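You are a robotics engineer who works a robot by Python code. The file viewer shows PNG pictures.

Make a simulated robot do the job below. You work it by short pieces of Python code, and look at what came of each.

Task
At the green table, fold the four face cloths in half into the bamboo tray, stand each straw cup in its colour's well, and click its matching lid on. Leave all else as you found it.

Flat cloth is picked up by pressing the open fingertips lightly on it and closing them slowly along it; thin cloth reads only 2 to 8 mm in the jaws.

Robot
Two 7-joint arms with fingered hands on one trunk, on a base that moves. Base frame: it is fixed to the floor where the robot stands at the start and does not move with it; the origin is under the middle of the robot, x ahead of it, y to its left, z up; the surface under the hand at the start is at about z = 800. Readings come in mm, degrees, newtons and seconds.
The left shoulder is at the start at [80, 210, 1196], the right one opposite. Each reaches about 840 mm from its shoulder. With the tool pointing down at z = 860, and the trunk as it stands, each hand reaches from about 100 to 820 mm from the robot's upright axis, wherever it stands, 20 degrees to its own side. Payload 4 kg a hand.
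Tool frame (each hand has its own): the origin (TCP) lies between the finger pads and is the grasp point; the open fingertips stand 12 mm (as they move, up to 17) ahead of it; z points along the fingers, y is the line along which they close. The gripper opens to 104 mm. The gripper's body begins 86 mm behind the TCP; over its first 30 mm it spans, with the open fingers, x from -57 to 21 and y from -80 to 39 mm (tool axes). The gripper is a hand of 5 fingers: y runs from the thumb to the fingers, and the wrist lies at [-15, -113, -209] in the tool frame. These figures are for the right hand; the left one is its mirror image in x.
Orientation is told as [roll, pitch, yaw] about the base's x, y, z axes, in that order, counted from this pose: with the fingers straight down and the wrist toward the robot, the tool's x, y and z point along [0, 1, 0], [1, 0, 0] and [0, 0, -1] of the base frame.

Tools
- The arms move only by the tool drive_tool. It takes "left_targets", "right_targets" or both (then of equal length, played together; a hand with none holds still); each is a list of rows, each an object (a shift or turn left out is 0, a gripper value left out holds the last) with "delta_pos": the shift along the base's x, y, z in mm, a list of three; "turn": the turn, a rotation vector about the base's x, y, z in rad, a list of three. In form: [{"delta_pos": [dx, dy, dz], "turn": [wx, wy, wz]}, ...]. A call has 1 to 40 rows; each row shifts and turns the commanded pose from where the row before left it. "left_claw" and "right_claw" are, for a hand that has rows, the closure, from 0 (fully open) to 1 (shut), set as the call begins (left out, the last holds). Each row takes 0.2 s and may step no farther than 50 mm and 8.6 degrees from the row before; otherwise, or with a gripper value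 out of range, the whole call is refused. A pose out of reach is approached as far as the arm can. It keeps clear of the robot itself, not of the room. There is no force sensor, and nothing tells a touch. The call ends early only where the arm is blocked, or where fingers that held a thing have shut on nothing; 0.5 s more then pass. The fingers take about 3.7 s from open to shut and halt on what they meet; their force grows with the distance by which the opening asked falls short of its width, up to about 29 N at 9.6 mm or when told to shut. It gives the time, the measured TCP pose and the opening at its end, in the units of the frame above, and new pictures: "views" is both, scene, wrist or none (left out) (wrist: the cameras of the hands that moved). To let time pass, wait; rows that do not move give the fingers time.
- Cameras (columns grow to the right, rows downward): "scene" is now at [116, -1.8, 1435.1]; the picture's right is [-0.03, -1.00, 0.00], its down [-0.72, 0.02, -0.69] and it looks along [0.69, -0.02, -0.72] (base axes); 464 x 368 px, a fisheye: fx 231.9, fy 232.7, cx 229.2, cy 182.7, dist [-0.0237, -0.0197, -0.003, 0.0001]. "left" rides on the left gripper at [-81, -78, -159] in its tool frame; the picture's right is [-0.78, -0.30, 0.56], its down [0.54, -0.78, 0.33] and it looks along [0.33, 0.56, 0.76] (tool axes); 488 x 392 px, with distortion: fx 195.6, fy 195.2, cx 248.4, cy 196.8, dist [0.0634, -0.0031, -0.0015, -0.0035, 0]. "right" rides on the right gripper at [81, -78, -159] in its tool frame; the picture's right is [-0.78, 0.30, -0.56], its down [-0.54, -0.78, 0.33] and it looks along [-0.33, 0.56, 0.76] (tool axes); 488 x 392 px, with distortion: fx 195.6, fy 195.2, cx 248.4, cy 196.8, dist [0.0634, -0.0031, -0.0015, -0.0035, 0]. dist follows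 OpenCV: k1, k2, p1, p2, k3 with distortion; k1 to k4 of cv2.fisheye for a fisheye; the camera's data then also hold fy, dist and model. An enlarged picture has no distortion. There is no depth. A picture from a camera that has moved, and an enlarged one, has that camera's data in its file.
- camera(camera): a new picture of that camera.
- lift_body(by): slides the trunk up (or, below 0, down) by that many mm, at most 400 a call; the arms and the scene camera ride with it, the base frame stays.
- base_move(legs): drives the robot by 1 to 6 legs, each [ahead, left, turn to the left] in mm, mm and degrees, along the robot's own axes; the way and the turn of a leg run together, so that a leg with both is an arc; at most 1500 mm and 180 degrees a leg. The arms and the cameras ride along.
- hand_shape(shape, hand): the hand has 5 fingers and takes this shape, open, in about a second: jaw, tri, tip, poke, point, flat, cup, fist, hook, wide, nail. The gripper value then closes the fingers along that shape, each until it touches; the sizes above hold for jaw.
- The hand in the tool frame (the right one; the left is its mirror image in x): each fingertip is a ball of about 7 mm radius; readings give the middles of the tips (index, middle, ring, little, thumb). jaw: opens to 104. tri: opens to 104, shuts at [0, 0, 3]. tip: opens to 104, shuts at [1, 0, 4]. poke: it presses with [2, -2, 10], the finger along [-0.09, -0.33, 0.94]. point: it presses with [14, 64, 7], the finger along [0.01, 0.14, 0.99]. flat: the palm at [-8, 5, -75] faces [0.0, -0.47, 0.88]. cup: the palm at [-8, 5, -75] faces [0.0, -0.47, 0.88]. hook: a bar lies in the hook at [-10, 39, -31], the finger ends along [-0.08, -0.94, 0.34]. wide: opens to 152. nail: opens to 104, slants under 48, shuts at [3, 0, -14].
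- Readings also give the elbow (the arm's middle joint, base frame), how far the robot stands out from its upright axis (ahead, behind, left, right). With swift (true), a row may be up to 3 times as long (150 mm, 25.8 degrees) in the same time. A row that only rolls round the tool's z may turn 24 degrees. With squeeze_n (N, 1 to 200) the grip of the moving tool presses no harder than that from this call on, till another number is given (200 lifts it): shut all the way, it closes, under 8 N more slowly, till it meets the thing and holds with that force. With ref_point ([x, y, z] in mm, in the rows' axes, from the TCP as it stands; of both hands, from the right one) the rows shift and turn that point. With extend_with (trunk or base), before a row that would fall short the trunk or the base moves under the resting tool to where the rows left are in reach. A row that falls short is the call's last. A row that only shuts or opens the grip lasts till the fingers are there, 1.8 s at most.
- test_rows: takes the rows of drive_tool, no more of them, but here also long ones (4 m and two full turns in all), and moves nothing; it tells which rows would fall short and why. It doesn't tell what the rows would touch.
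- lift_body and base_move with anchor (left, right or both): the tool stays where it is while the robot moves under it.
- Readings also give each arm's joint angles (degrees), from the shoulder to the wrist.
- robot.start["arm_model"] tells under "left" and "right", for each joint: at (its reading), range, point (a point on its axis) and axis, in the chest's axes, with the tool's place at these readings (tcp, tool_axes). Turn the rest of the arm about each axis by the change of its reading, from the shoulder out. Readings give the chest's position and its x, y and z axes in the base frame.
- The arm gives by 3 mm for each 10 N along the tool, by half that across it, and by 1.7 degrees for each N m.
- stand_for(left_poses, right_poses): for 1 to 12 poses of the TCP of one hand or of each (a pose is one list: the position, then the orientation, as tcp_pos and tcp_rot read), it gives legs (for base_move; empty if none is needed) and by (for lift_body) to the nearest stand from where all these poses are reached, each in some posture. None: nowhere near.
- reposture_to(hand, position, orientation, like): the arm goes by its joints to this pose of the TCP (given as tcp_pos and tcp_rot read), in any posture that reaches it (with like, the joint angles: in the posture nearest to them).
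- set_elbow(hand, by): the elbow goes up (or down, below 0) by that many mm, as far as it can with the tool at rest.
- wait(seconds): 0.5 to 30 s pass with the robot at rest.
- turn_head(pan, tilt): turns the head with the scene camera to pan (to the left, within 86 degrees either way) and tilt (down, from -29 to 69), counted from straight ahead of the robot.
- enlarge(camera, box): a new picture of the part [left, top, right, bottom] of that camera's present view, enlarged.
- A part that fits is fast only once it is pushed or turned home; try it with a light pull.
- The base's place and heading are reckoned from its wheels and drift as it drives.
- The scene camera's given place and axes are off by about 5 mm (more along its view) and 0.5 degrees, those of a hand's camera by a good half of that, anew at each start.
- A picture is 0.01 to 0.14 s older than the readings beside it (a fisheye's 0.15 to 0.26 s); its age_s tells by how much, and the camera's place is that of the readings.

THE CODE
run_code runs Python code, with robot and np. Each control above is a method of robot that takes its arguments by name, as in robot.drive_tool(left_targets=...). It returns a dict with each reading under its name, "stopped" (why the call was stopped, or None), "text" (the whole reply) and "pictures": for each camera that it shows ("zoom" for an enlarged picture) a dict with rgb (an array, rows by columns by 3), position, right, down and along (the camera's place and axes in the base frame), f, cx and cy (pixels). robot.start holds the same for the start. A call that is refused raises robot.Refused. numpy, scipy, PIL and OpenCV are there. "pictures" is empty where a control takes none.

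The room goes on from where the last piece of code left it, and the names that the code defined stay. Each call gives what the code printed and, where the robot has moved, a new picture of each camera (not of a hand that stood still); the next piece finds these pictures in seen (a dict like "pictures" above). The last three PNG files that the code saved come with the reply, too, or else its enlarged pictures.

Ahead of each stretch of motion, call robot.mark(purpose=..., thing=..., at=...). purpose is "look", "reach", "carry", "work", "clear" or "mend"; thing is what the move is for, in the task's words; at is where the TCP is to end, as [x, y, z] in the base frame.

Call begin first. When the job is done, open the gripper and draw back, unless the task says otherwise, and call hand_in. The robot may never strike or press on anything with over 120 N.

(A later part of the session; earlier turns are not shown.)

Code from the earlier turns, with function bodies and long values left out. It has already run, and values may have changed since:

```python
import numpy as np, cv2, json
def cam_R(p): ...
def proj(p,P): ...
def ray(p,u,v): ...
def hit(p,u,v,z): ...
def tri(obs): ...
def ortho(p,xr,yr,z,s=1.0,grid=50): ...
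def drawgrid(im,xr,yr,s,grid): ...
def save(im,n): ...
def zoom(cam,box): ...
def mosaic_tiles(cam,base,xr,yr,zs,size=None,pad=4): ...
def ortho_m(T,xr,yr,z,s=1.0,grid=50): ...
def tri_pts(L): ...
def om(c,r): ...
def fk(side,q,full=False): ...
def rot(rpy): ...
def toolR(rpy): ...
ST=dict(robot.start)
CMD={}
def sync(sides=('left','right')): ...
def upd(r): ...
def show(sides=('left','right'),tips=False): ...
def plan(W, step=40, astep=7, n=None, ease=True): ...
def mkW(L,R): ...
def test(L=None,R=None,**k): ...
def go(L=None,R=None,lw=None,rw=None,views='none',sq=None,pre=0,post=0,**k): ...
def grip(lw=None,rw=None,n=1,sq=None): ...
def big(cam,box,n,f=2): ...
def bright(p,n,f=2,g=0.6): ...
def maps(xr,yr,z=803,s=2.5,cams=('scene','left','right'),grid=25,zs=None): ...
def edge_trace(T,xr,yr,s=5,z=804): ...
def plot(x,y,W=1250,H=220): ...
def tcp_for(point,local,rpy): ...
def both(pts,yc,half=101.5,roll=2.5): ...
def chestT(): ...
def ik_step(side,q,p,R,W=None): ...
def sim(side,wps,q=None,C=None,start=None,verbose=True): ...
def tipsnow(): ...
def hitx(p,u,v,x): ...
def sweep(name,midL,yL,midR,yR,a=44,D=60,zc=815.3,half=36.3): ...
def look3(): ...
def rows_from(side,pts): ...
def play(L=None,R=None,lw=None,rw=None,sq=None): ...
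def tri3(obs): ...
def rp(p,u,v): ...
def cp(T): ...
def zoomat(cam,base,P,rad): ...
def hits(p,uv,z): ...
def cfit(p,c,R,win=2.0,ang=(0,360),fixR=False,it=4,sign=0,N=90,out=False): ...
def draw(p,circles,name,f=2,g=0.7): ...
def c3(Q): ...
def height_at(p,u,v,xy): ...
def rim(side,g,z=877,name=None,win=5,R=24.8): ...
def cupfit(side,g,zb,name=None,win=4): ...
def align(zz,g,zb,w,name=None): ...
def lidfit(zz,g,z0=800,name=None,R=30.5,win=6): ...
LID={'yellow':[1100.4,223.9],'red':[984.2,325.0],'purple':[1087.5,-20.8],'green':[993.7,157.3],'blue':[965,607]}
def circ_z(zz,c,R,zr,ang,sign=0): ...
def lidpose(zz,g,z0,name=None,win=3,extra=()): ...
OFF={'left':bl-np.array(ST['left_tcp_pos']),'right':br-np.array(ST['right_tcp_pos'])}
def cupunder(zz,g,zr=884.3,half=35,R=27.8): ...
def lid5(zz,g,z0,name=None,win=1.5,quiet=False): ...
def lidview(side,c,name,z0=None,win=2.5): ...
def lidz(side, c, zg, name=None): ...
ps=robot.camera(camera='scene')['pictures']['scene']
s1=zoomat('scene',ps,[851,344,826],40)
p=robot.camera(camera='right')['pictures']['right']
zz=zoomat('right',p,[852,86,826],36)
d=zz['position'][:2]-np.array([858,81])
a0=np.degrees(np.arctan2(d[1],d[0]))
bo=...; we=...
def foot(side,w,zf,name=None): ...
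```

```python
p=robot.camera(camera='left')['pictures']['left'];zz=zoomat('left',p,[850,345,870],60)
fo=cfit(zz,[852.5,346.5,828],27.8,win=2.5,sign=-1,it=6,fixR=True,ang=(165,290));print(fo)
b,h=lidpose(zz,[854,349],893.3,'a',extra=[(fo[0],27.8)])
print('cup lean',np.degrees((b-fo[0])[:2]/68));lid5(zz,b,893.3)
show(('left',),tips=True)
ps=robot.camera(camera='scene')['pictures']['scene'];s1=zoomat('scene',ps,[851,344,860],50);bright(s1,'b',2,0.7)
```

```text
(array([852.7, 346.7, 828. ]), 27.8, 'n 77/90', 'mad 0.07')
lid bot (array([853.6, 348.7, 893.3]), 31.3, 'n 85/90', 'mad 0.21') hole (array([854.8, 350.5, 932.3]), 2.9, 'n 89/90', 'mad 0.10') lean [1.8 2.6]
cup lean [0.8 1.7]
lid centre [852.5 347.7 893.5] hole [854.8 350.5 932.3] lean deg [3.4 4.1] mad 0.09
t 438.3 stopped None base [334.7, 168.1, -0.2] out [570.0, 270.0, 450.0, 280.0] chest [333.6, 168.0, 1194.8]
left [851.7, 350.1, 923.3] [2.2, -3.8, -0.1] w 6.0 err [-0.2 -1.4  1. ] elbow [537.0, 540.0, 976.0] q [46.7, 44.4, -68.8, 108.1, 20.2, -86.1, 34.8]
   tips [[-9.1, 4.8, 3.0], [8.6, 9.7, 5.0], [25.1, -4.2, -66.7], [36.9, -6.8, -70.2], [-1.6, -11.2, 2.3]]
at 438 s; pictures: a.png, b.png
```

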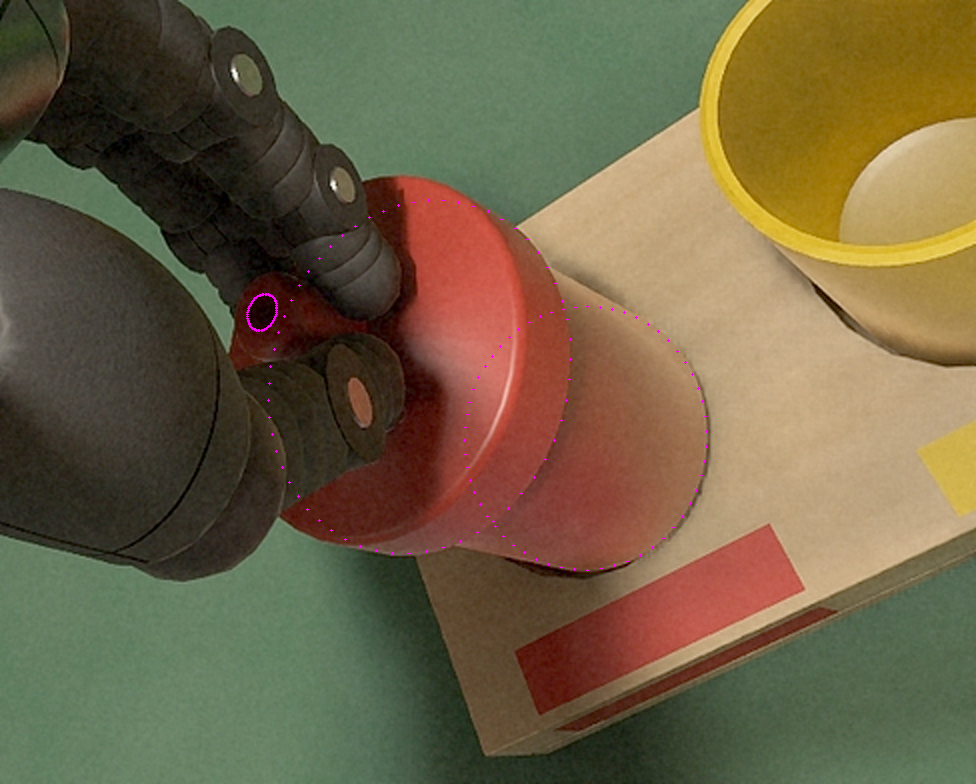

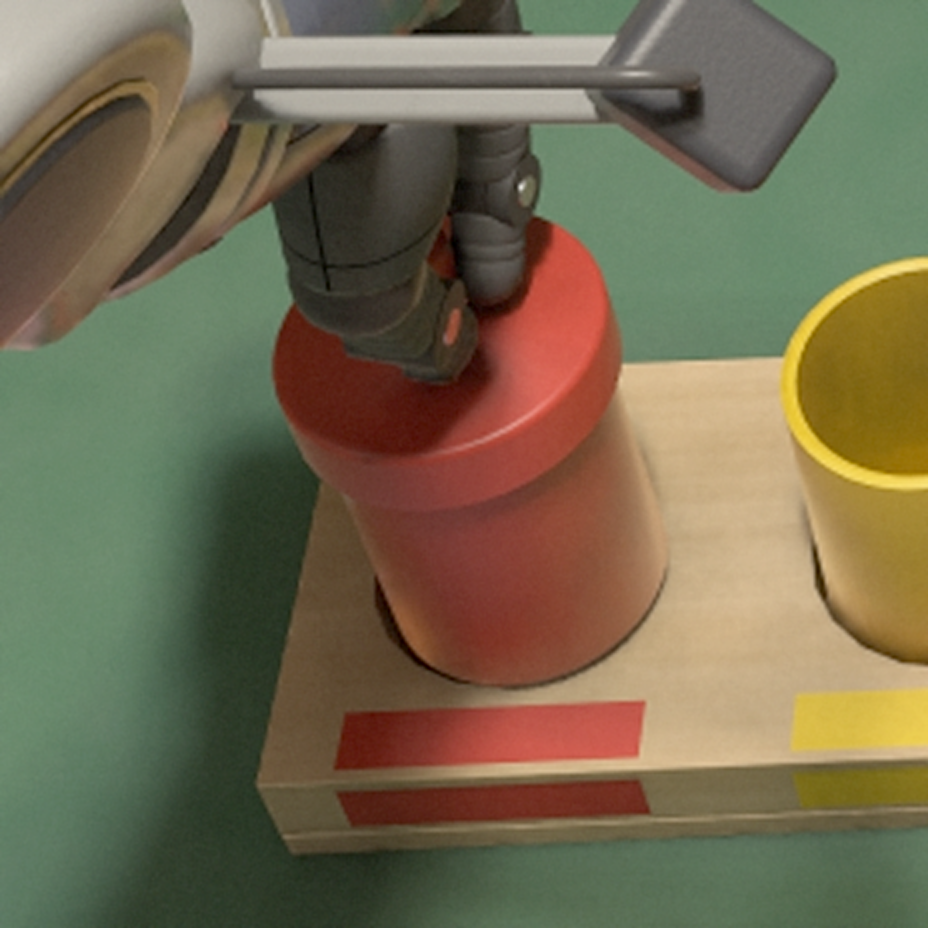

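```python
go(L=[(CMD['left'][0]+[0,0.2,0.7],[4.05,-4.55,0])],R=[([CMD['right'][0][0]-0.3,CMD['right'][0][1]+0.1,905.0],None)],n=3)
show()
p=robot.camera(camera='left')['pictures']['left'];zz=zoomat('left',p,[850,345,850],50)
fo=cfit(zz,[853.5,349,828.7],27.8,win=2.5,sign=-1,it=6,fixR=True,ang=(165,290));print(fo)
we=cfit(zz,[853.9,350,826.5],29.3,win=1.5,sign=1,it=6,fixR=True,ang=(165,290));print(we)
draw(zz,[(fo[0],27.8),(we[0],29.3)],'a')
_=lidz('right',[857.6,81.5],875.5,'b')
```

```text
t 439.6 stopped None base [334.7, 168.1, -0.2] out [570.0, 270.0, 440.0, 280.0] chest [333.1, 168.2, 1194.9]
left [851.7, 350.9, 923.1] [3.9, -4.3, 0.2] w 5.7 err [-0.2 -0.8  0.1] elbow [539.0, 539.0, 976.0] q [46.0, 44.6, -69.7, 108.2, 18.1, -86.7, 35.5]
right [855.1, 81.3, 906.8] [1.0, -6.6, 0.2] w 6.6 err [-0.3 -0.   1.8] elbow [509.1, -42.0, 911.0] q [-3.9, 22.5, -18.1, 104.6, -8.3, -84.9, 21.1]
(array([854.8, 347.1, 828.7]), 27.8, 'n 87/90', 'mad 0.07')
(array([854.2, 349.6, 826.5]), 29.3, 'n 62/90', 'mad 0.11')
lid bot (array([857.6,  81.3, 875.5]), 31.3, 'n 86/90', 'mad 0.07') hole (array([857.8,  81.2, 914.5]), 2.9, 'n 70/90', 'mad 0.14') lean [ 0.3 -0.2]
right lid bottom z 875.7, by hole 875.9 tcp z 906.8 cmd z 905.0
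at 440 s; pictures: scene, right, a.png, b.png
```

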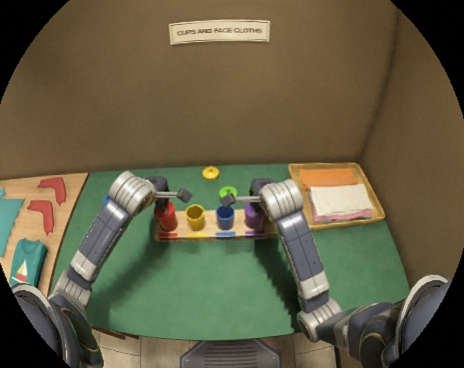

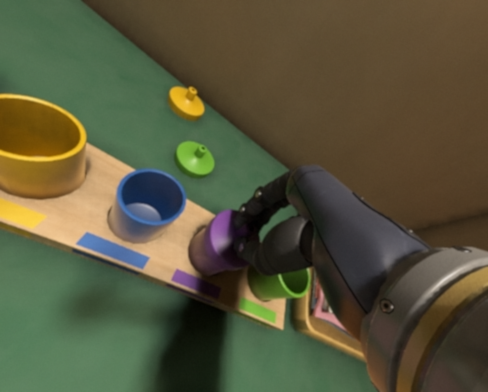

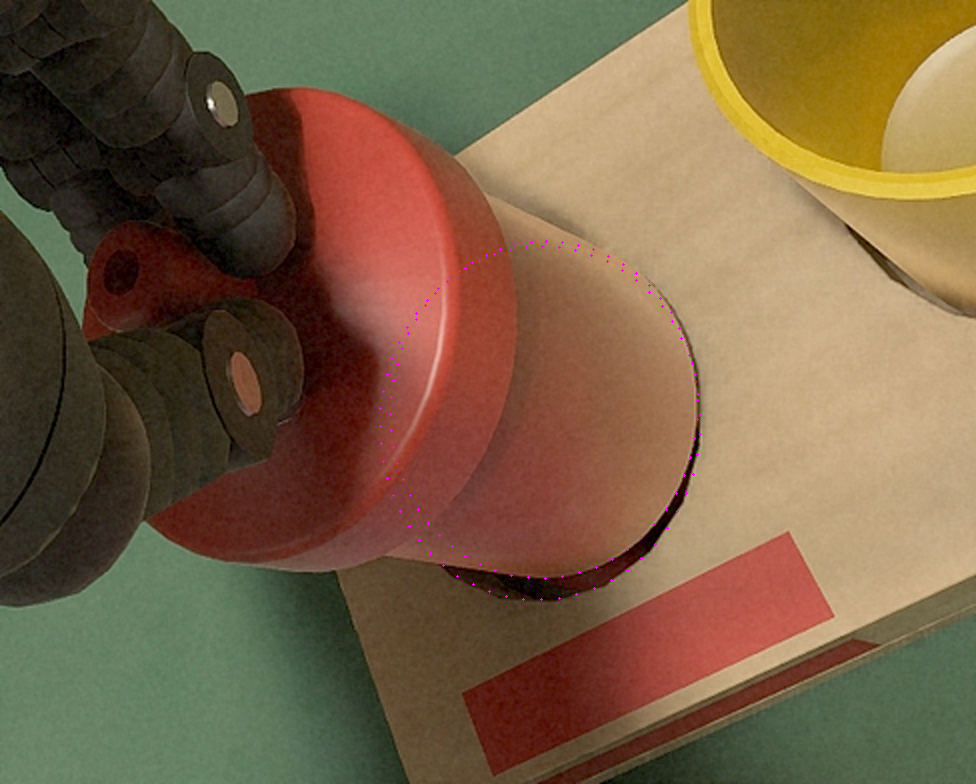

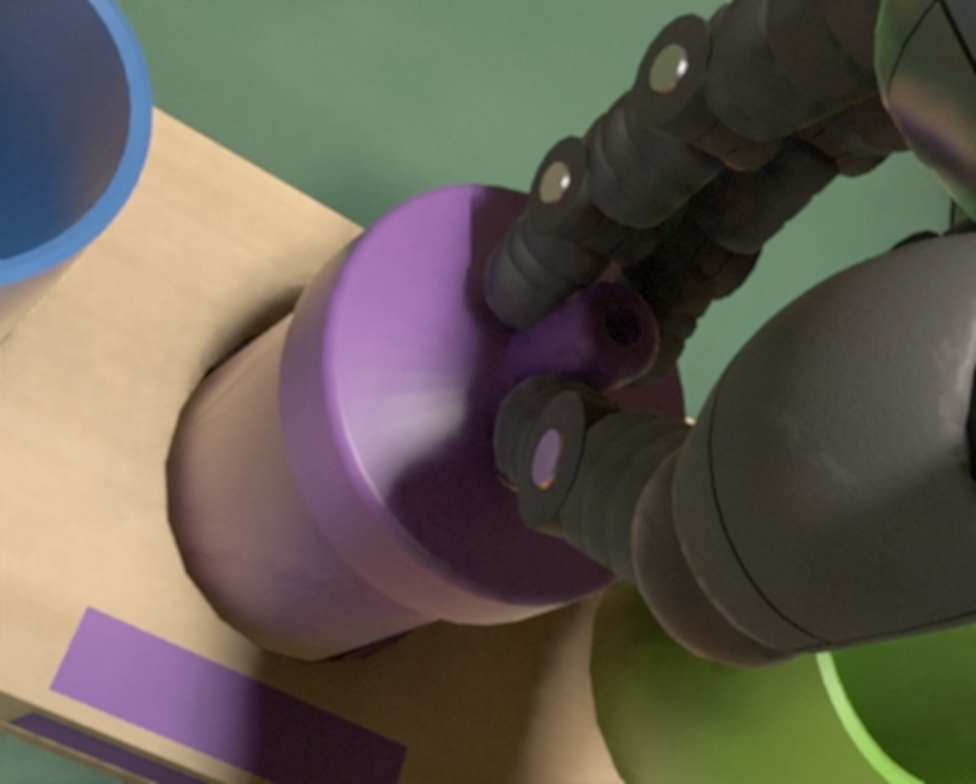

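```python
go(L=[(CMD['left'][0]+[-0.9,3.4,0.3],None)],n=1)
show(('left',))
p=robot.camera(camera='left')['pictures']['left'];zz=zoomat('left',p,[850,345,850],50)
fo=cfit(zz,[854,349.5,828.7],27.8,win=2.5,sign=-1,it=6,fixR=True,ang=(165,290));print(fo)
we=cfit(zz,[853.9,350,826.5],29.3,win=1.5,sign=1,it=6,fixR=True,ang=(165,290));print(we)
draw(zz,[(fo[0],27.8),(we[0],29.3)],'a')
```

```text
t 440.2 stopped None base [334.7, 168.1, -0.2] out [570.0, 270.0, 450.0, 280.0] chest [333.0, 168.3, 1194.8]
left [851.6, 354.5, 924.6] [3.9, -4.3, 0.3] w 5.7 err [ 0.6 -0.6  1.3] elbow [538.0, 540.0, 977.0] q [46.6, 44.6, -69.4, 108.4, 18.5, -86.7, 34.9]
(array([855.2, 351.2, 828.7]), 27.8, 'n 90/90', 'mad 0.07')
(array([854.1, 349.9, 826.5]), 29.3, 'n 90/90', 'mad 0.10')
at 440 s; pictures: scene, left, a.png
```

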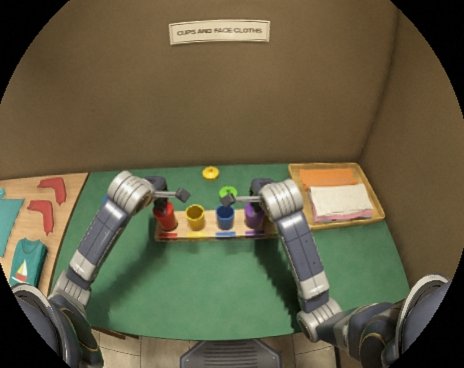

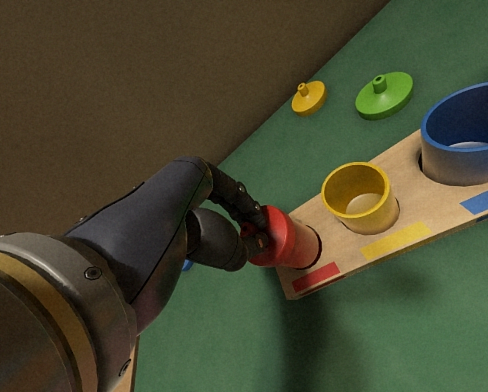

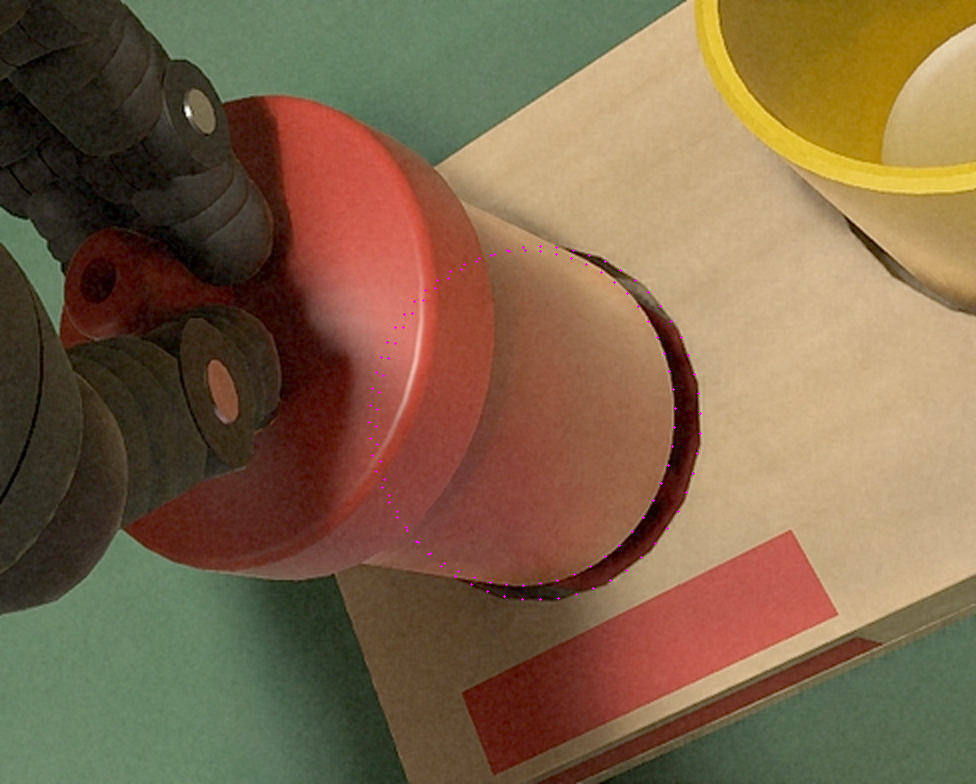

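```python
c=CMD['left'][0].copy()
go(L=[(c+[-0.4,-0.6,-7],None),([c[0]-0.2,c[1]-2.6,903.8],None)],step=7)
show()
_=lidz('left',[853.8,349.8],875.5,'a')
```

```text
t 441.6 stopped None base [334.7, 168.1, -0.2] out [570.0, 270.0, 440.0, 280.0] chest [332.7, 167.8, 1194.9]
left [851.0, 351.1, 906.4] [3.9, -4.5, 0.2] w 4.5 err [ 0.2 -1.4  2.6] elbow [527.0, 535.0, 967.0] q [47.7, 41.8, -71.6, 107.5, 15.8, -84.0, 34.7]
right [855.0, 81.1, 906.8] [1.0, -6.7, 0.2] w 6.6 err [-0.4 -0.2  1.8] elbow [509.1, -42.0, 911.0] q [-3.9, 22.5, -18.1, 104.5, -8.3, -84.9, 21.1]
lid bot (array([853.3, 350.8, 875.5]), 31.3, 'n 87/90', 'mad 0.14') hole (array([854.2, 352.2, 914.5]), 2.9, 'n 87/90', 'mad 0.07') lean [1.2 2.1]
left lid bottom z 876.0, by hole 877.6 tcp z 906.4 cmd z 903.8
at 442 s; pictures: scene, left, a.png
```

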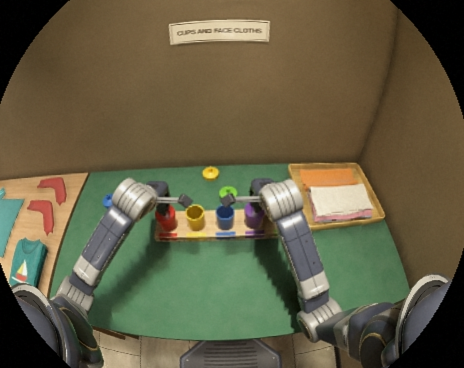

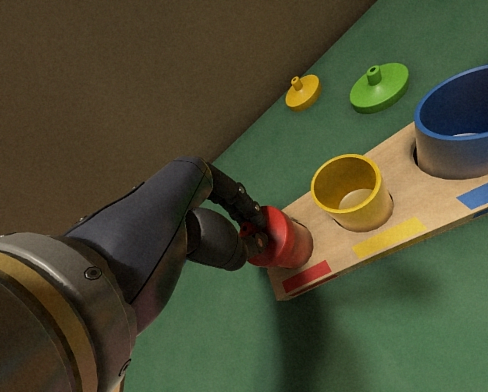

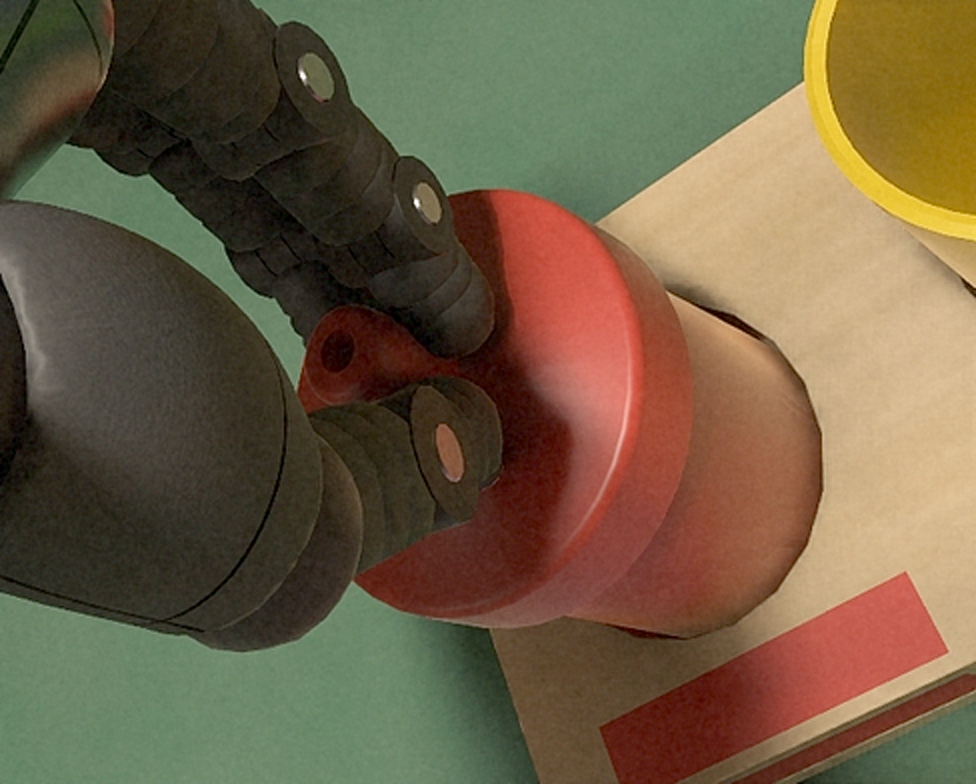

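```python
robot.mark(purpose='clear',thing='red and purple lids',at=[851,352,940])
grip(lw=32,rw=32)
L=[([852,355,935],[2,-2,0]),([870,420,948],[0,0,2]),([950,590,900],[0,0,9]),([963.4,617.8,860],[0,0,10]),([963.4,617.8,832],[0,0,10])]
R=[([857,82,935],[0,-5,0]),([890,97,945],[0,-3,3]),([975,148,900],[0,0,9]),([991.3,157.6,860],[0,0,10]),([991.3,157.6,833],[0,0,10])]
print(test(L,R)['text'][:60])
robot.mark(purpose='reach',thing='blue and green lids',at=[963.4,617.8,832])
go(L=L,R=R,step=34)
show(tips=True)
def pregrasp(side,g,name):
    p=robot.camera(camera=side)['pictures'][side];zz=zoomat(side,p,[g[0],g[1],820],42)
    T=np.array(ST[side+'_tcp_pos']);Rm=toolR(ST[side+'_tcp_rot']);tips=[T+Rm@np.array(t) for t in np.array(ST[side+'_fingertips'])[[0,1,4]]]
    b,h=lidpose(zz,g,800,name,win=4,extra=[(t,0.5) for t in tips]+[(t,6.5) for t in tips]);print('hole in tool',Rm.T@(h-T));return b,h
bl,hl=pregrasp('left',LID['blue'],'a');br,hr=pregrasp('right',LID['green'],'b')
```

```text
every row is in reach
every row is in reach
left fingertips at the last pose, as n
t 447.3 stopped None base [334.7, 168.1, -0.2] out [720.0, 270.0, 510.0, 280.0] chest [334.5, 168.9, 1194.9]
left [963.8, 616.8, 832.7] [0.0, 0.1, 9.7] w 31.8 err [ 0.4 -1.   0.7] elbow [550.0, 571.0, 1012.0] q [50.2, 54.8, -52.9, 53.7, 41.1, -56.1, -0.6]
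   tips [[-8.5, 22.8, 4.0], [8.9, 22.9, 3.4], [24.8, -7.5, -55.3], [36.4, -8.4, -61.7], [0.8, -23.3, 2.9]]
right [991.4, 157.9, 833.1] [0.1, -0.1, 9.9] w 32.1 err [0.1 0.3 0.1] elbow [616.0, -9.0, 977.0] q [-11.0, 47.3, -17.8, 53.5, 2.8, -63.1, 17.3]
   tips [[8.9, 23.1, 4.7], [-9.0, 23.2, 3.3], [-25.4, -6.8, -54.8], [-37.0, -8.3, -61.7], [-0.3, -23.6, 2.1]]
lid bot (array([967. , 615.9, 800. ]), 31.3, 'n 90/90', 'mad 0.05') hole (array([967.4, 616.5, 839. ]), 2.9, 'n 90/90', 'mad 0.04') lean [0.6 0.9]
hole in tool [-0.9  3.5 -6.3]
lid bot (array([994.9, 154.3, 800. ]), 31.3, 'n 26/90', 'mad 0.23') hole (array([995.1, 152.3, 839. ]), 2.9, 'n 45/90', 'mad 0.29') lean [ 0.3 -2.9]
hole in tool [-6.1  2.7 -5.9]
at 447 s; pictures: scene, right, left, a.png, b.png
```

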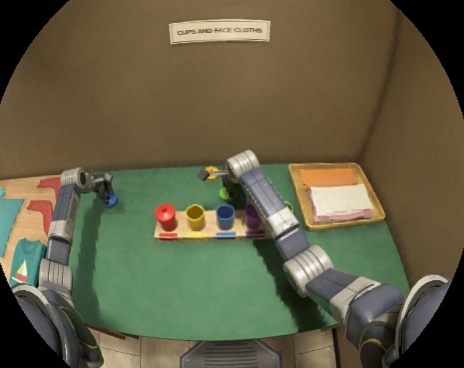

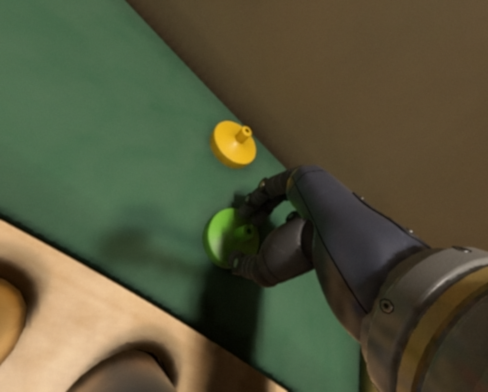

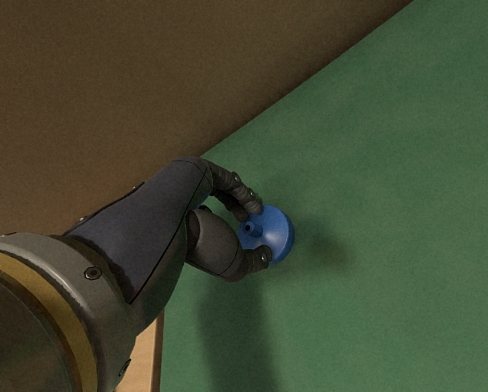

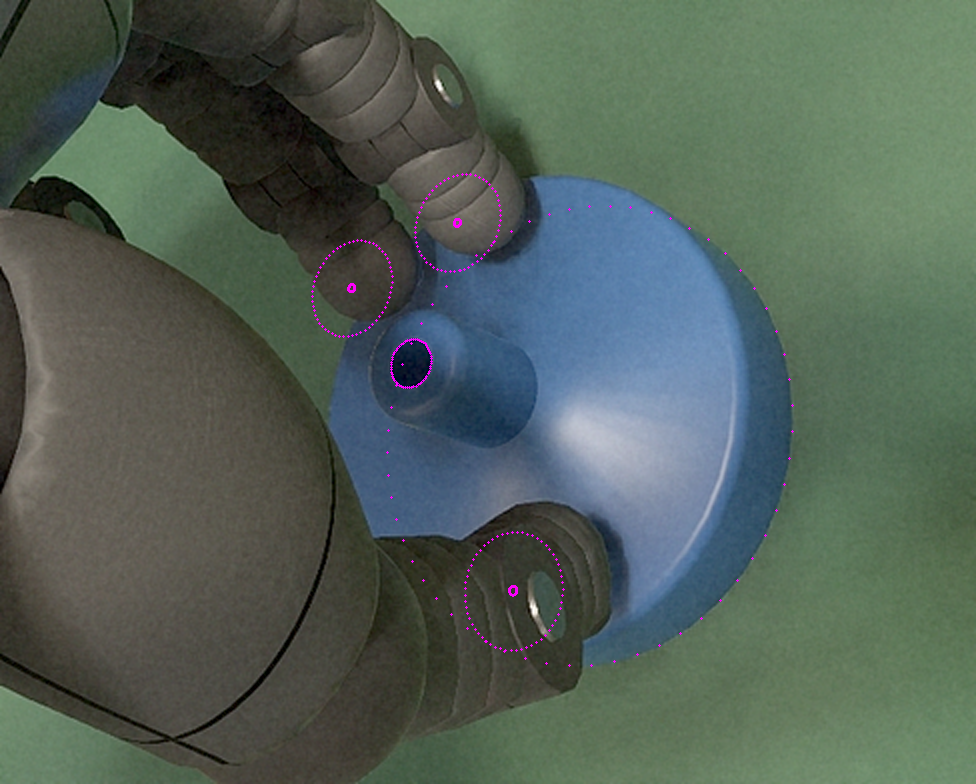

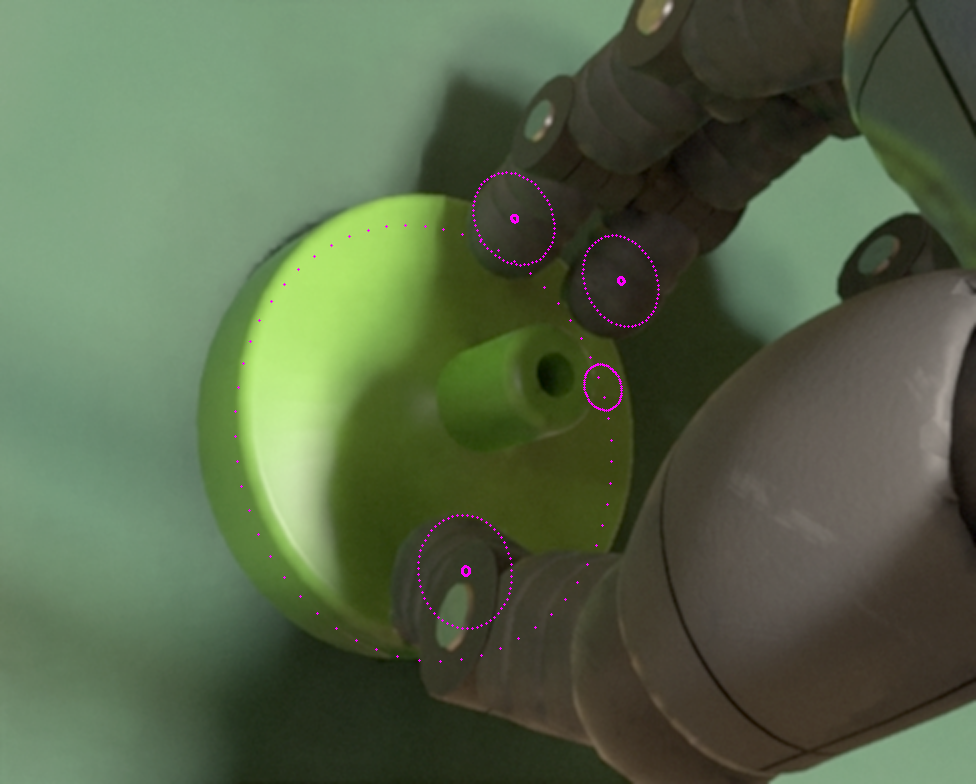

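```python
p=robot.camera(camera='right')['pictures']['right'];zz=zoomat('right',p,[993.7,157.3,820],42)
h=hit(zz,(555+.5)/2-.5,(375+.5)/2-.5,839);print(h)
br,hr=pregrasp('right',h[:2],'b')
IDEAL={'left':np.array([-2.9,2.2]),'right':np.array([0.3,1.4])}
def centre(side,h):
    T=np.array(ST[side+'_tcp_pos']);Rm=toolR(ST[side+'_tcp_rot']);hh=h.copy();hh[2]=T[2]-3
    e=(Rm.T@(hh-T))[:2]-IDEAL[side];d=Rm@np.r_[e,0];d[2]=0;print(side,'shift',d);return CMD[side][0]+d
tL=centre('left',hl);tR=centre('right',hr)
```

```text
[991.9 158.9 839. ]
lid bot (array([992.2, 159. , 800. ]), 31.3, 'n 86/90', 'mad 0.07') hole (array([992. , 158.9, 839. ]), 2.9, 'n 90/90', 'mad 0.14') lean [-0.4 -0.1]
hole in tool [ 0.9  0.8 -5.9]
left shift [0.9 2.1 0. ]
right shift [-0.8  0.5  0. ]
at 447 s; pictures: b.png
```

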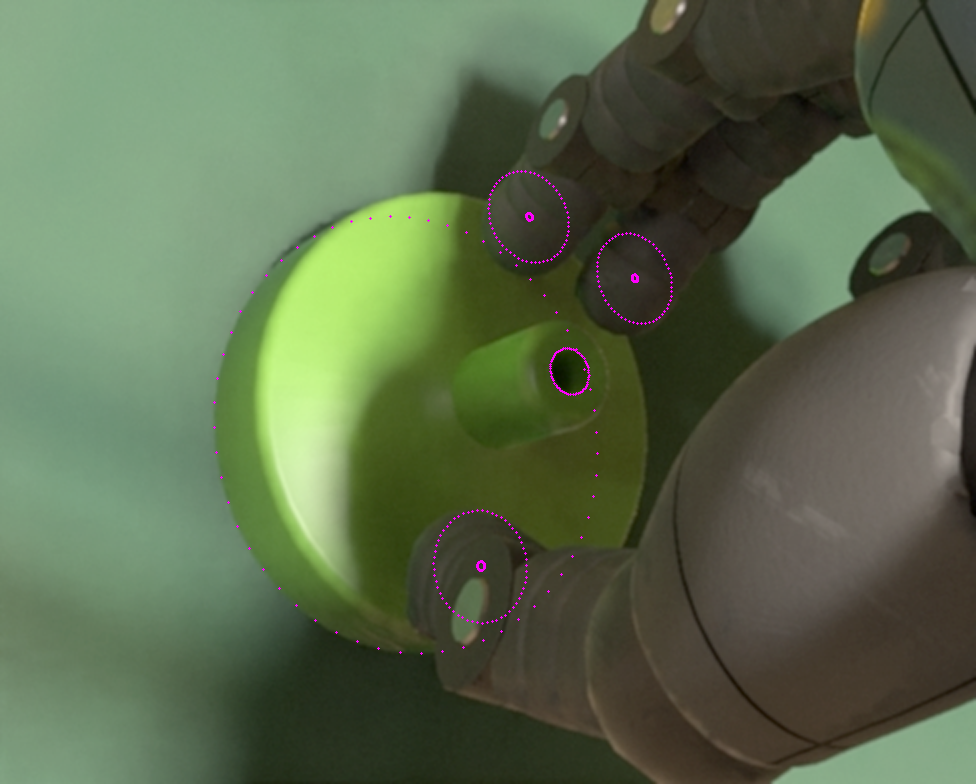

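```python
robot.mark(purpose='reach',thing='blue and green lids',at=[float(x) for x in tL])
go(L=[(tL,None)],R=[(tR,None)],n=1,lw=0,rw=0,sq=12)
grip(lw=0,rw=0)
show(tips=True)
def held(side,g,name):
    p=robot.camera(camera=side)['pictures'][side];zz=zoomat(side,p,[g[0],g[1],820],42)
    T=np.array(ST[side+'_tcp_pos']);Rm=toolR(ST[side+'_tcp_rot'])
    b,h=lidpose(zz,g,800,name,win=3);LOC[side]=Rm.T@(b-T);OFF[side]=b-T;print('bottom in tool',LOC[side],'hole',Rm.T@(h-T));return b,h
LOC={}
bl,hl=held('left',bl[:2],'a');br,hr=held('right',br[:2],'b')
```

```text
t 448.9 stopped None base [334.7, 168.1, -0.2] out [710.0, 270.0, 520.0, 280.0] chest [334.3, 168.9, 1194.9]
left [963.9, 619.1, 833.4] [0.0, 0.1, 9.7] w 4.2 err [-0.4 -0.8  1.4] elbow [551.0, 572.0, 1013.0] q [50.2, 55.0, -52.7, 53.3, 41.4, -56.1, -1.1]
   tips [[-10.1, 7.9, 4.5], [9.2, 8.0, 4.1], [25.4, -7.1, -57.8], [36.3, -7.0, -64.0], [-0.2, -12.3, 2.4]]
right [990.4, 158.0, 832.7] [0.1, -0.2, 9.9] w 4.8 err [-0.1 -0.1 -0.3] elbow [615.0, -9.0, 977.0] q [-10.9, 47.0, -17.9, 53.7, 2.7, -63.1, 17.4]
   tips [[9.5, 8.9, 3.5], [-9.0, 7.0, 3.3], [-24.9, -6.3, -58.5], [-35.3, -7.0, -65.1], [-0.3, -10.6, 2.5]]
lid bot (array([965.4, 617.3, 800. ]), 31.3, 'n 89/90', 'mad 0.07') hole (array([966.1, 617.9, 839. ]), 2.9, 'n 90/90', 'mad 0.04') lean [1.1 0.8]
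bottom in tool [-2.   1.2 33.4] hole [-1.6  2.  -5.6]
lid bot (array([990.4, 158.4, 800. ]), 31.3, 'n 79/90', 'mad 0.21') hole (array([991.3, 158.5, 839. ]), 2.9, 'n 89/90', 'mad 0.10') lean [1.3 0.1]
bottom in tool [ 0.4 -0.  32.7] hole [ 0.3  1.  -6.3]
at 449 s; pictures: scene, right, left, a.png, b.png
```

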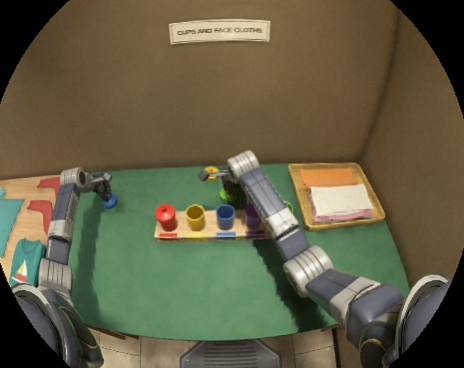

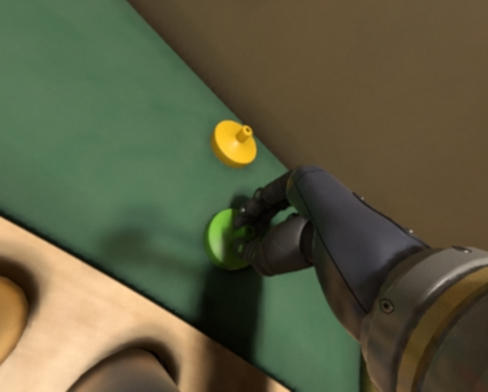

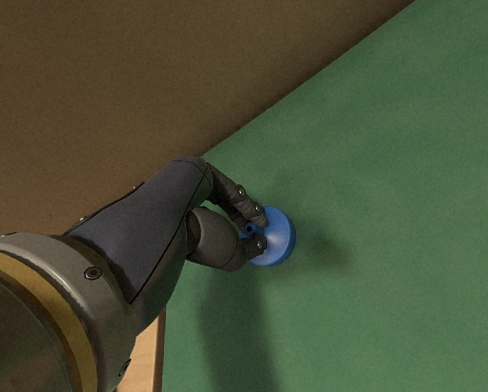

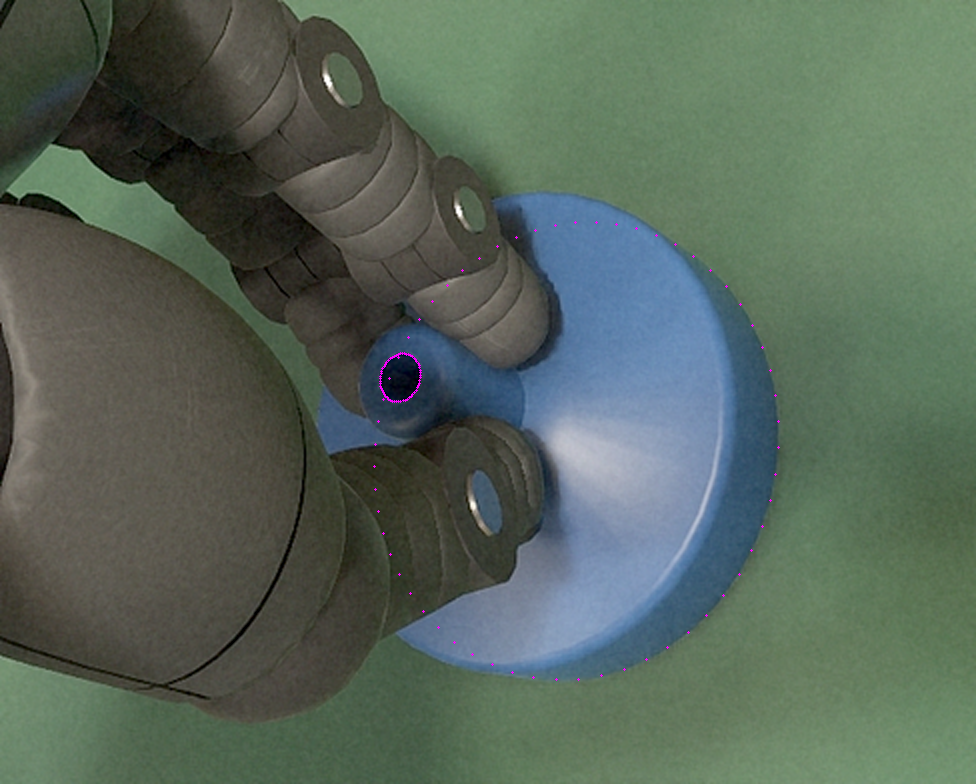

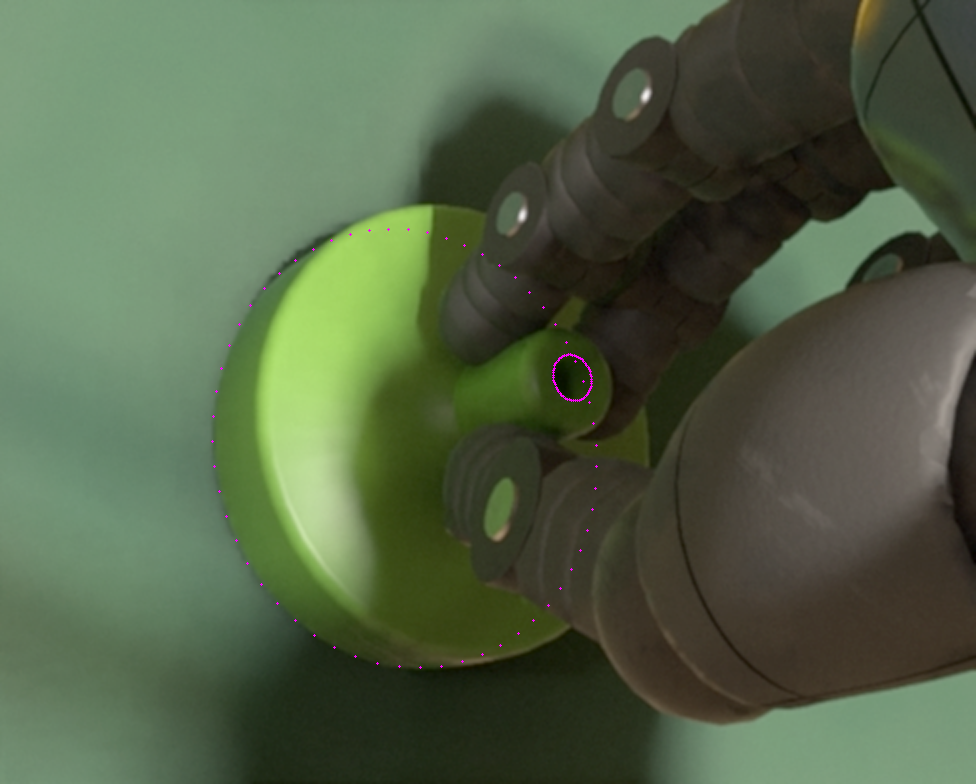

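```python
rL=[0,0,-24];rR=[0,0,22]
tL=tcp_for([857.0,169.8,899.5],LOC['left'],rL)+[0,0.8,-1.4];tR=tcp_for([859.4,-8.9,899.5],[0.4,0.3,32.7],rR)+[0.2,0.3,0]
L=[([962,612,866],[0,0,9]),([955,500,930],[0,0,2]),([935,270,950],[0,0,-16]),([880,184,947],[0,0,-23]),(tL,rL)]
R=[([986,150,866],[0,0,11]),([955,75,928],[0,0,16]),([900,8,946],[0,0,21]),([868,-6,943],rR),(tR,rR)]
print(tL,tR,test(L,R)['text'][:60])
robot.mark(purpose='carry',thing='blue and green lids',at=[float(x) for x in tL])
go(L=L,R=R,step=34)
show(tips=True)
def hover(side,cup,name):
    T=np.array(ST[side+'_tcp_pos']);Rm=toolR(ST[side+'_tcp_rot']);c=T+Rm@LOC[side];OFF[side]=c-T
    p=robot.camera(camera=side)['pictures'][side];zz=zoomat(side,p,c+[0,0,5],48)
    b,h=lidpose(zz,c,c[2],None,win=1.5)
    d=zz['position'][:2]-np.array(cup);a0=np.degrees(np.arctan2(d[1],d[0]))
    cu=cupunder(zz,cup,half=25)
    draw(zz,[(b,31.3),(h,2.9),([*cup,884.3],24.8),([*cup,884.3],27.8)],name);return b,h,zz
bl,hl,zl_=hover('left',[857.0,169.8],'a');br,hr,zr_=hover('right',[859.4,-8.9],'b')
```

```text
every row is in reach
[856.7 173.  931.5] [859.5  -9.1 932.2] every row is in reach
left fingertips at the last pose, as n
t 454.0 stopped None base [334.7, 168.1, -0.2] out [580.0, 270.0, 380.0, 290.0] chest [334.0, 167.2, 1195.1]
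left [856.9, 172.4, 932.5] [0.1, 0.0, -24.0] w 2.1 err [ 0.2 -0.6  1. ] elbow [631.0, 474.0, 1016.0] q [19.2, 54.9, -65.1, 94.3, 32.8, -81.7, 32.5]
   tips [[-10.2, 5.5, 5.2], [9.3, 8.3, 4.1], [25.2, -3.7, -64.4], [36.2, -6.1, -71.0], [-1.5, -12.7, 3.0]]
right [859.3, -10.0, 932.3] [0.1, 0.1, 21.9] w 4.5 err [-0.2 -0.9  0.1] elbow [546.0, -77.0, 929.0] q [12.9, 31.4, -11.4, 101.1, 19.7, -96.1, -14.7]
   tips [[8.3, 10.2, 3.7], [-9.0, 7.0, 3.3], [-25.3, -5.1, -66.3], [-37.1, -5.3, -69.3], [-0.3, -10.6, 2.5]]
lid bot (array([855.9, 170.3, 899.1]), 31.3, 'n 82/90', 'mad 0.12') hole (array([857.4, 169.3, 938.1]), 2.9, 'n 79/90', 'mad 0.13') lean [ 2.2 -1.5]
cup [857.3 169.5] du -0.20 dv 0.44 sides [1.25, 0.4] peaks [(-1.75, -9.0), (-0.2, 9.7), (1.15, 1.4)] u [-0.9 -0.3]
lid bot (array([858.9, -10.4, 899.6]), 31.3, 'n 75/90', 'mad 0.14') hole (array([860.2,  -9.5, 938.6]), 2.9, 'n 71/90', 'mad 0.18') lean [1.9 1.3]
cup [860.2  -8.8] du -0.70 dv -0.36 sides [-1.1, -0.4] peaks [(-3.15, -7.9), (-2.1, 2.9), (-0.7, 4.2), (-0.5, 4.2)] u [-0.9  0.4]
at 454 s; pictures: scene, right, left, a.png, b.png
```

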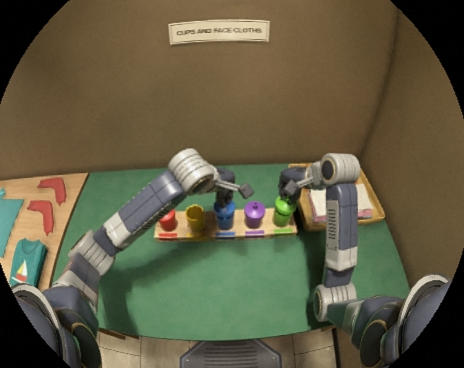

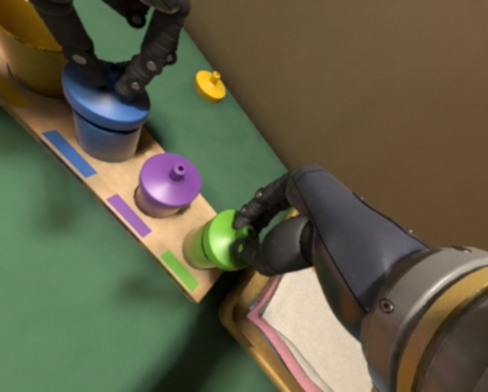

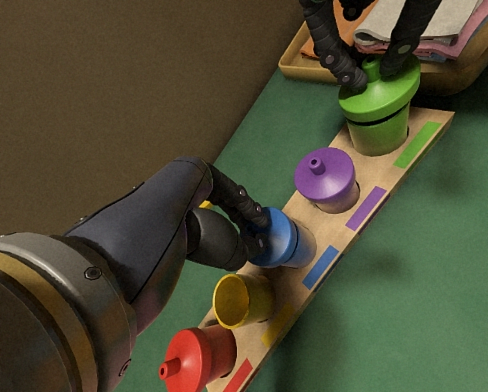

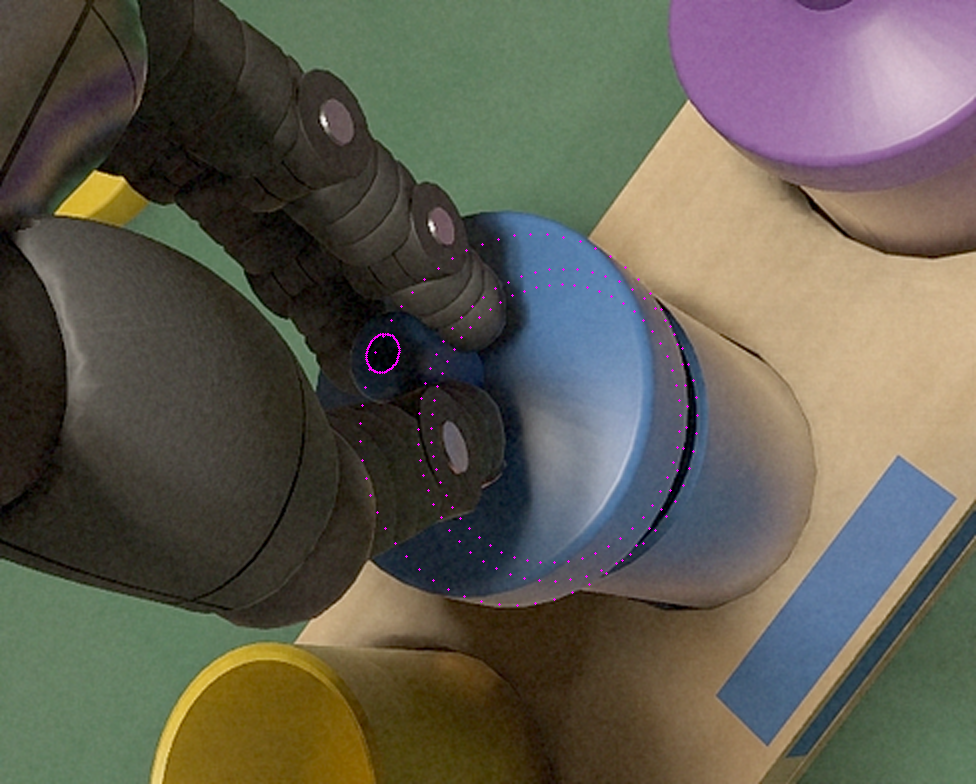

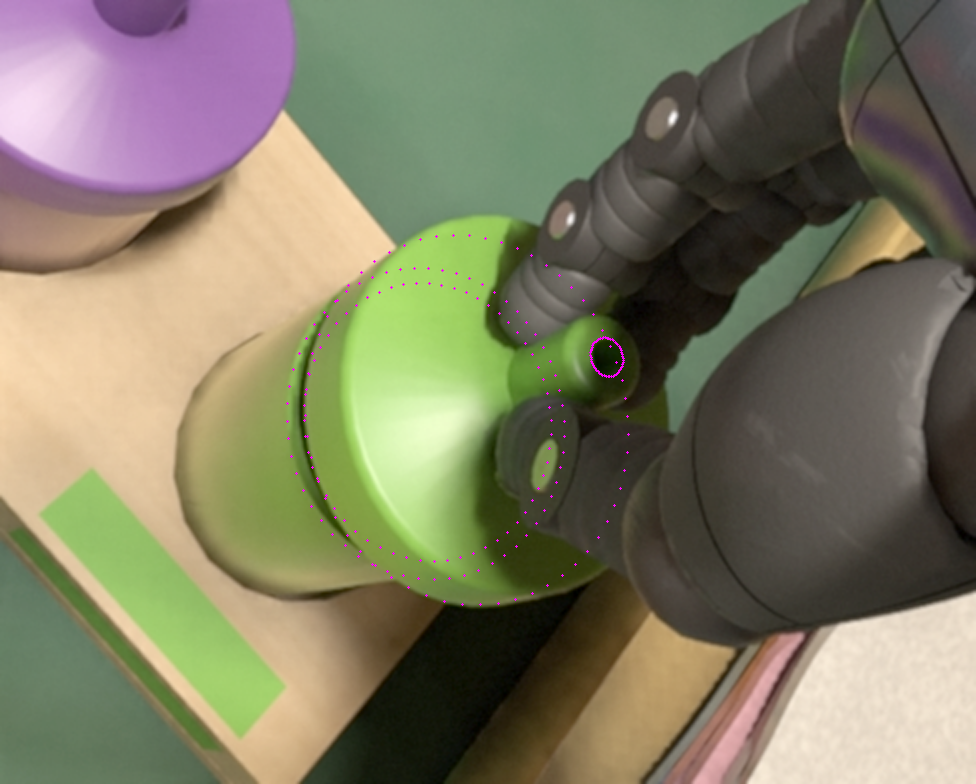

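```python
def tilt(side,ax,ay):
    return (Rotation.from_rotvec(np.radians([ax,ay,0]))*rot(CMD[side][1])).as_euler('xyz',degrees=True)
from scipy.spatial.transform import Rotation
print(rot([10,5,20]).as_euler('xyz',degrees=True))
rL=tilt('left',-2.0,-1.0);rR=tilt('right',1.1,-2.4)
pL=CMD['left'][0]+[0.2,0,0];pR=CMD['right'][0]+[-1.0,1.3,0]
robot.mark(purpose='carry',thing='blue and green lids onto their cups',at=[float(x) for x in pL+[0,0,-23]])
go(L=[(pL+[0,0,-10],rL),(pL+[0,0,-22.5],rL)],R=[(pR+[0,0,-10],rR),(pR+[0,0,-23],rR)],step=7)
show(tips=True)
_=lidz('left',[856.6,169.2],877,'a');_=lidz('right',[858.9,-8.3],877,'b')
```

```text
[10.  5. 20.]
t 455.2 stopped None base [334.7, 168.1, -0.2] out [580.0, 270.0, 380.0, 290.0] chest [333.5, 167.3, 1195.2]
left [856.7, 172.4, 910.8] [-1.1, -1.8, -24.1] w 1.8 err [-0.2 -0.6  1.8] elbow [614.0, 478.0, 999.0] q [21.5, 50.5, -66.9, 94.7, 29.7, -76.9, 31.8]
   tips [[-10.0, 5.0, 4.3], [9.3, 8.3, 4.1], [25.2, -3.7, -64.4], [36.2, -6.1, -71.0], [-1.5, -12.7, 3.0]]
right [858.3, -8.2, 909.4] [0.1, -2.6, 22.0] w 4.5 err [-0.2 -0.4  0.2] elbow [521.0, -72.0, 917.0] q [13.4, 26.0, -11.2, 101.9, 19.7, -89.6, -16.9]
   tips [[7.4, 8.7, 4.1], [-9.0, 7.0, 3.3], [-25.3, -5.1, -66.3], [-37.5, -4.5, -71.2], [-0.3, -10.6, 2.5]]
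lid bot (array([856.6, 169.3, 877. ]), 31.3, 'n 82/90', 'mad 0.10') hole (array([858. , 169.4, 916. ]), 2.9, 'n 90/90', 'mad 0.09') lean [2.1 0.1]
left lid bottom z 877.0, by hole 878.8 tcp z 910.8 cmd z 909.0
lid bot (array([859.1,  -8. , 877. ]), 31.3, 'n 87/90', 'mad 0.07') hole (array([859.3,  -7.8, 916. ]), 2.9, 'n 68/90', 'mad 0.20') lean [0.3 0.2]
right lid bottom z 877.1, by hole 877.3 tcp z 909.4 cmd z 909.2
at 455 s; pictures: scene, right, left, a.png, b.png
```

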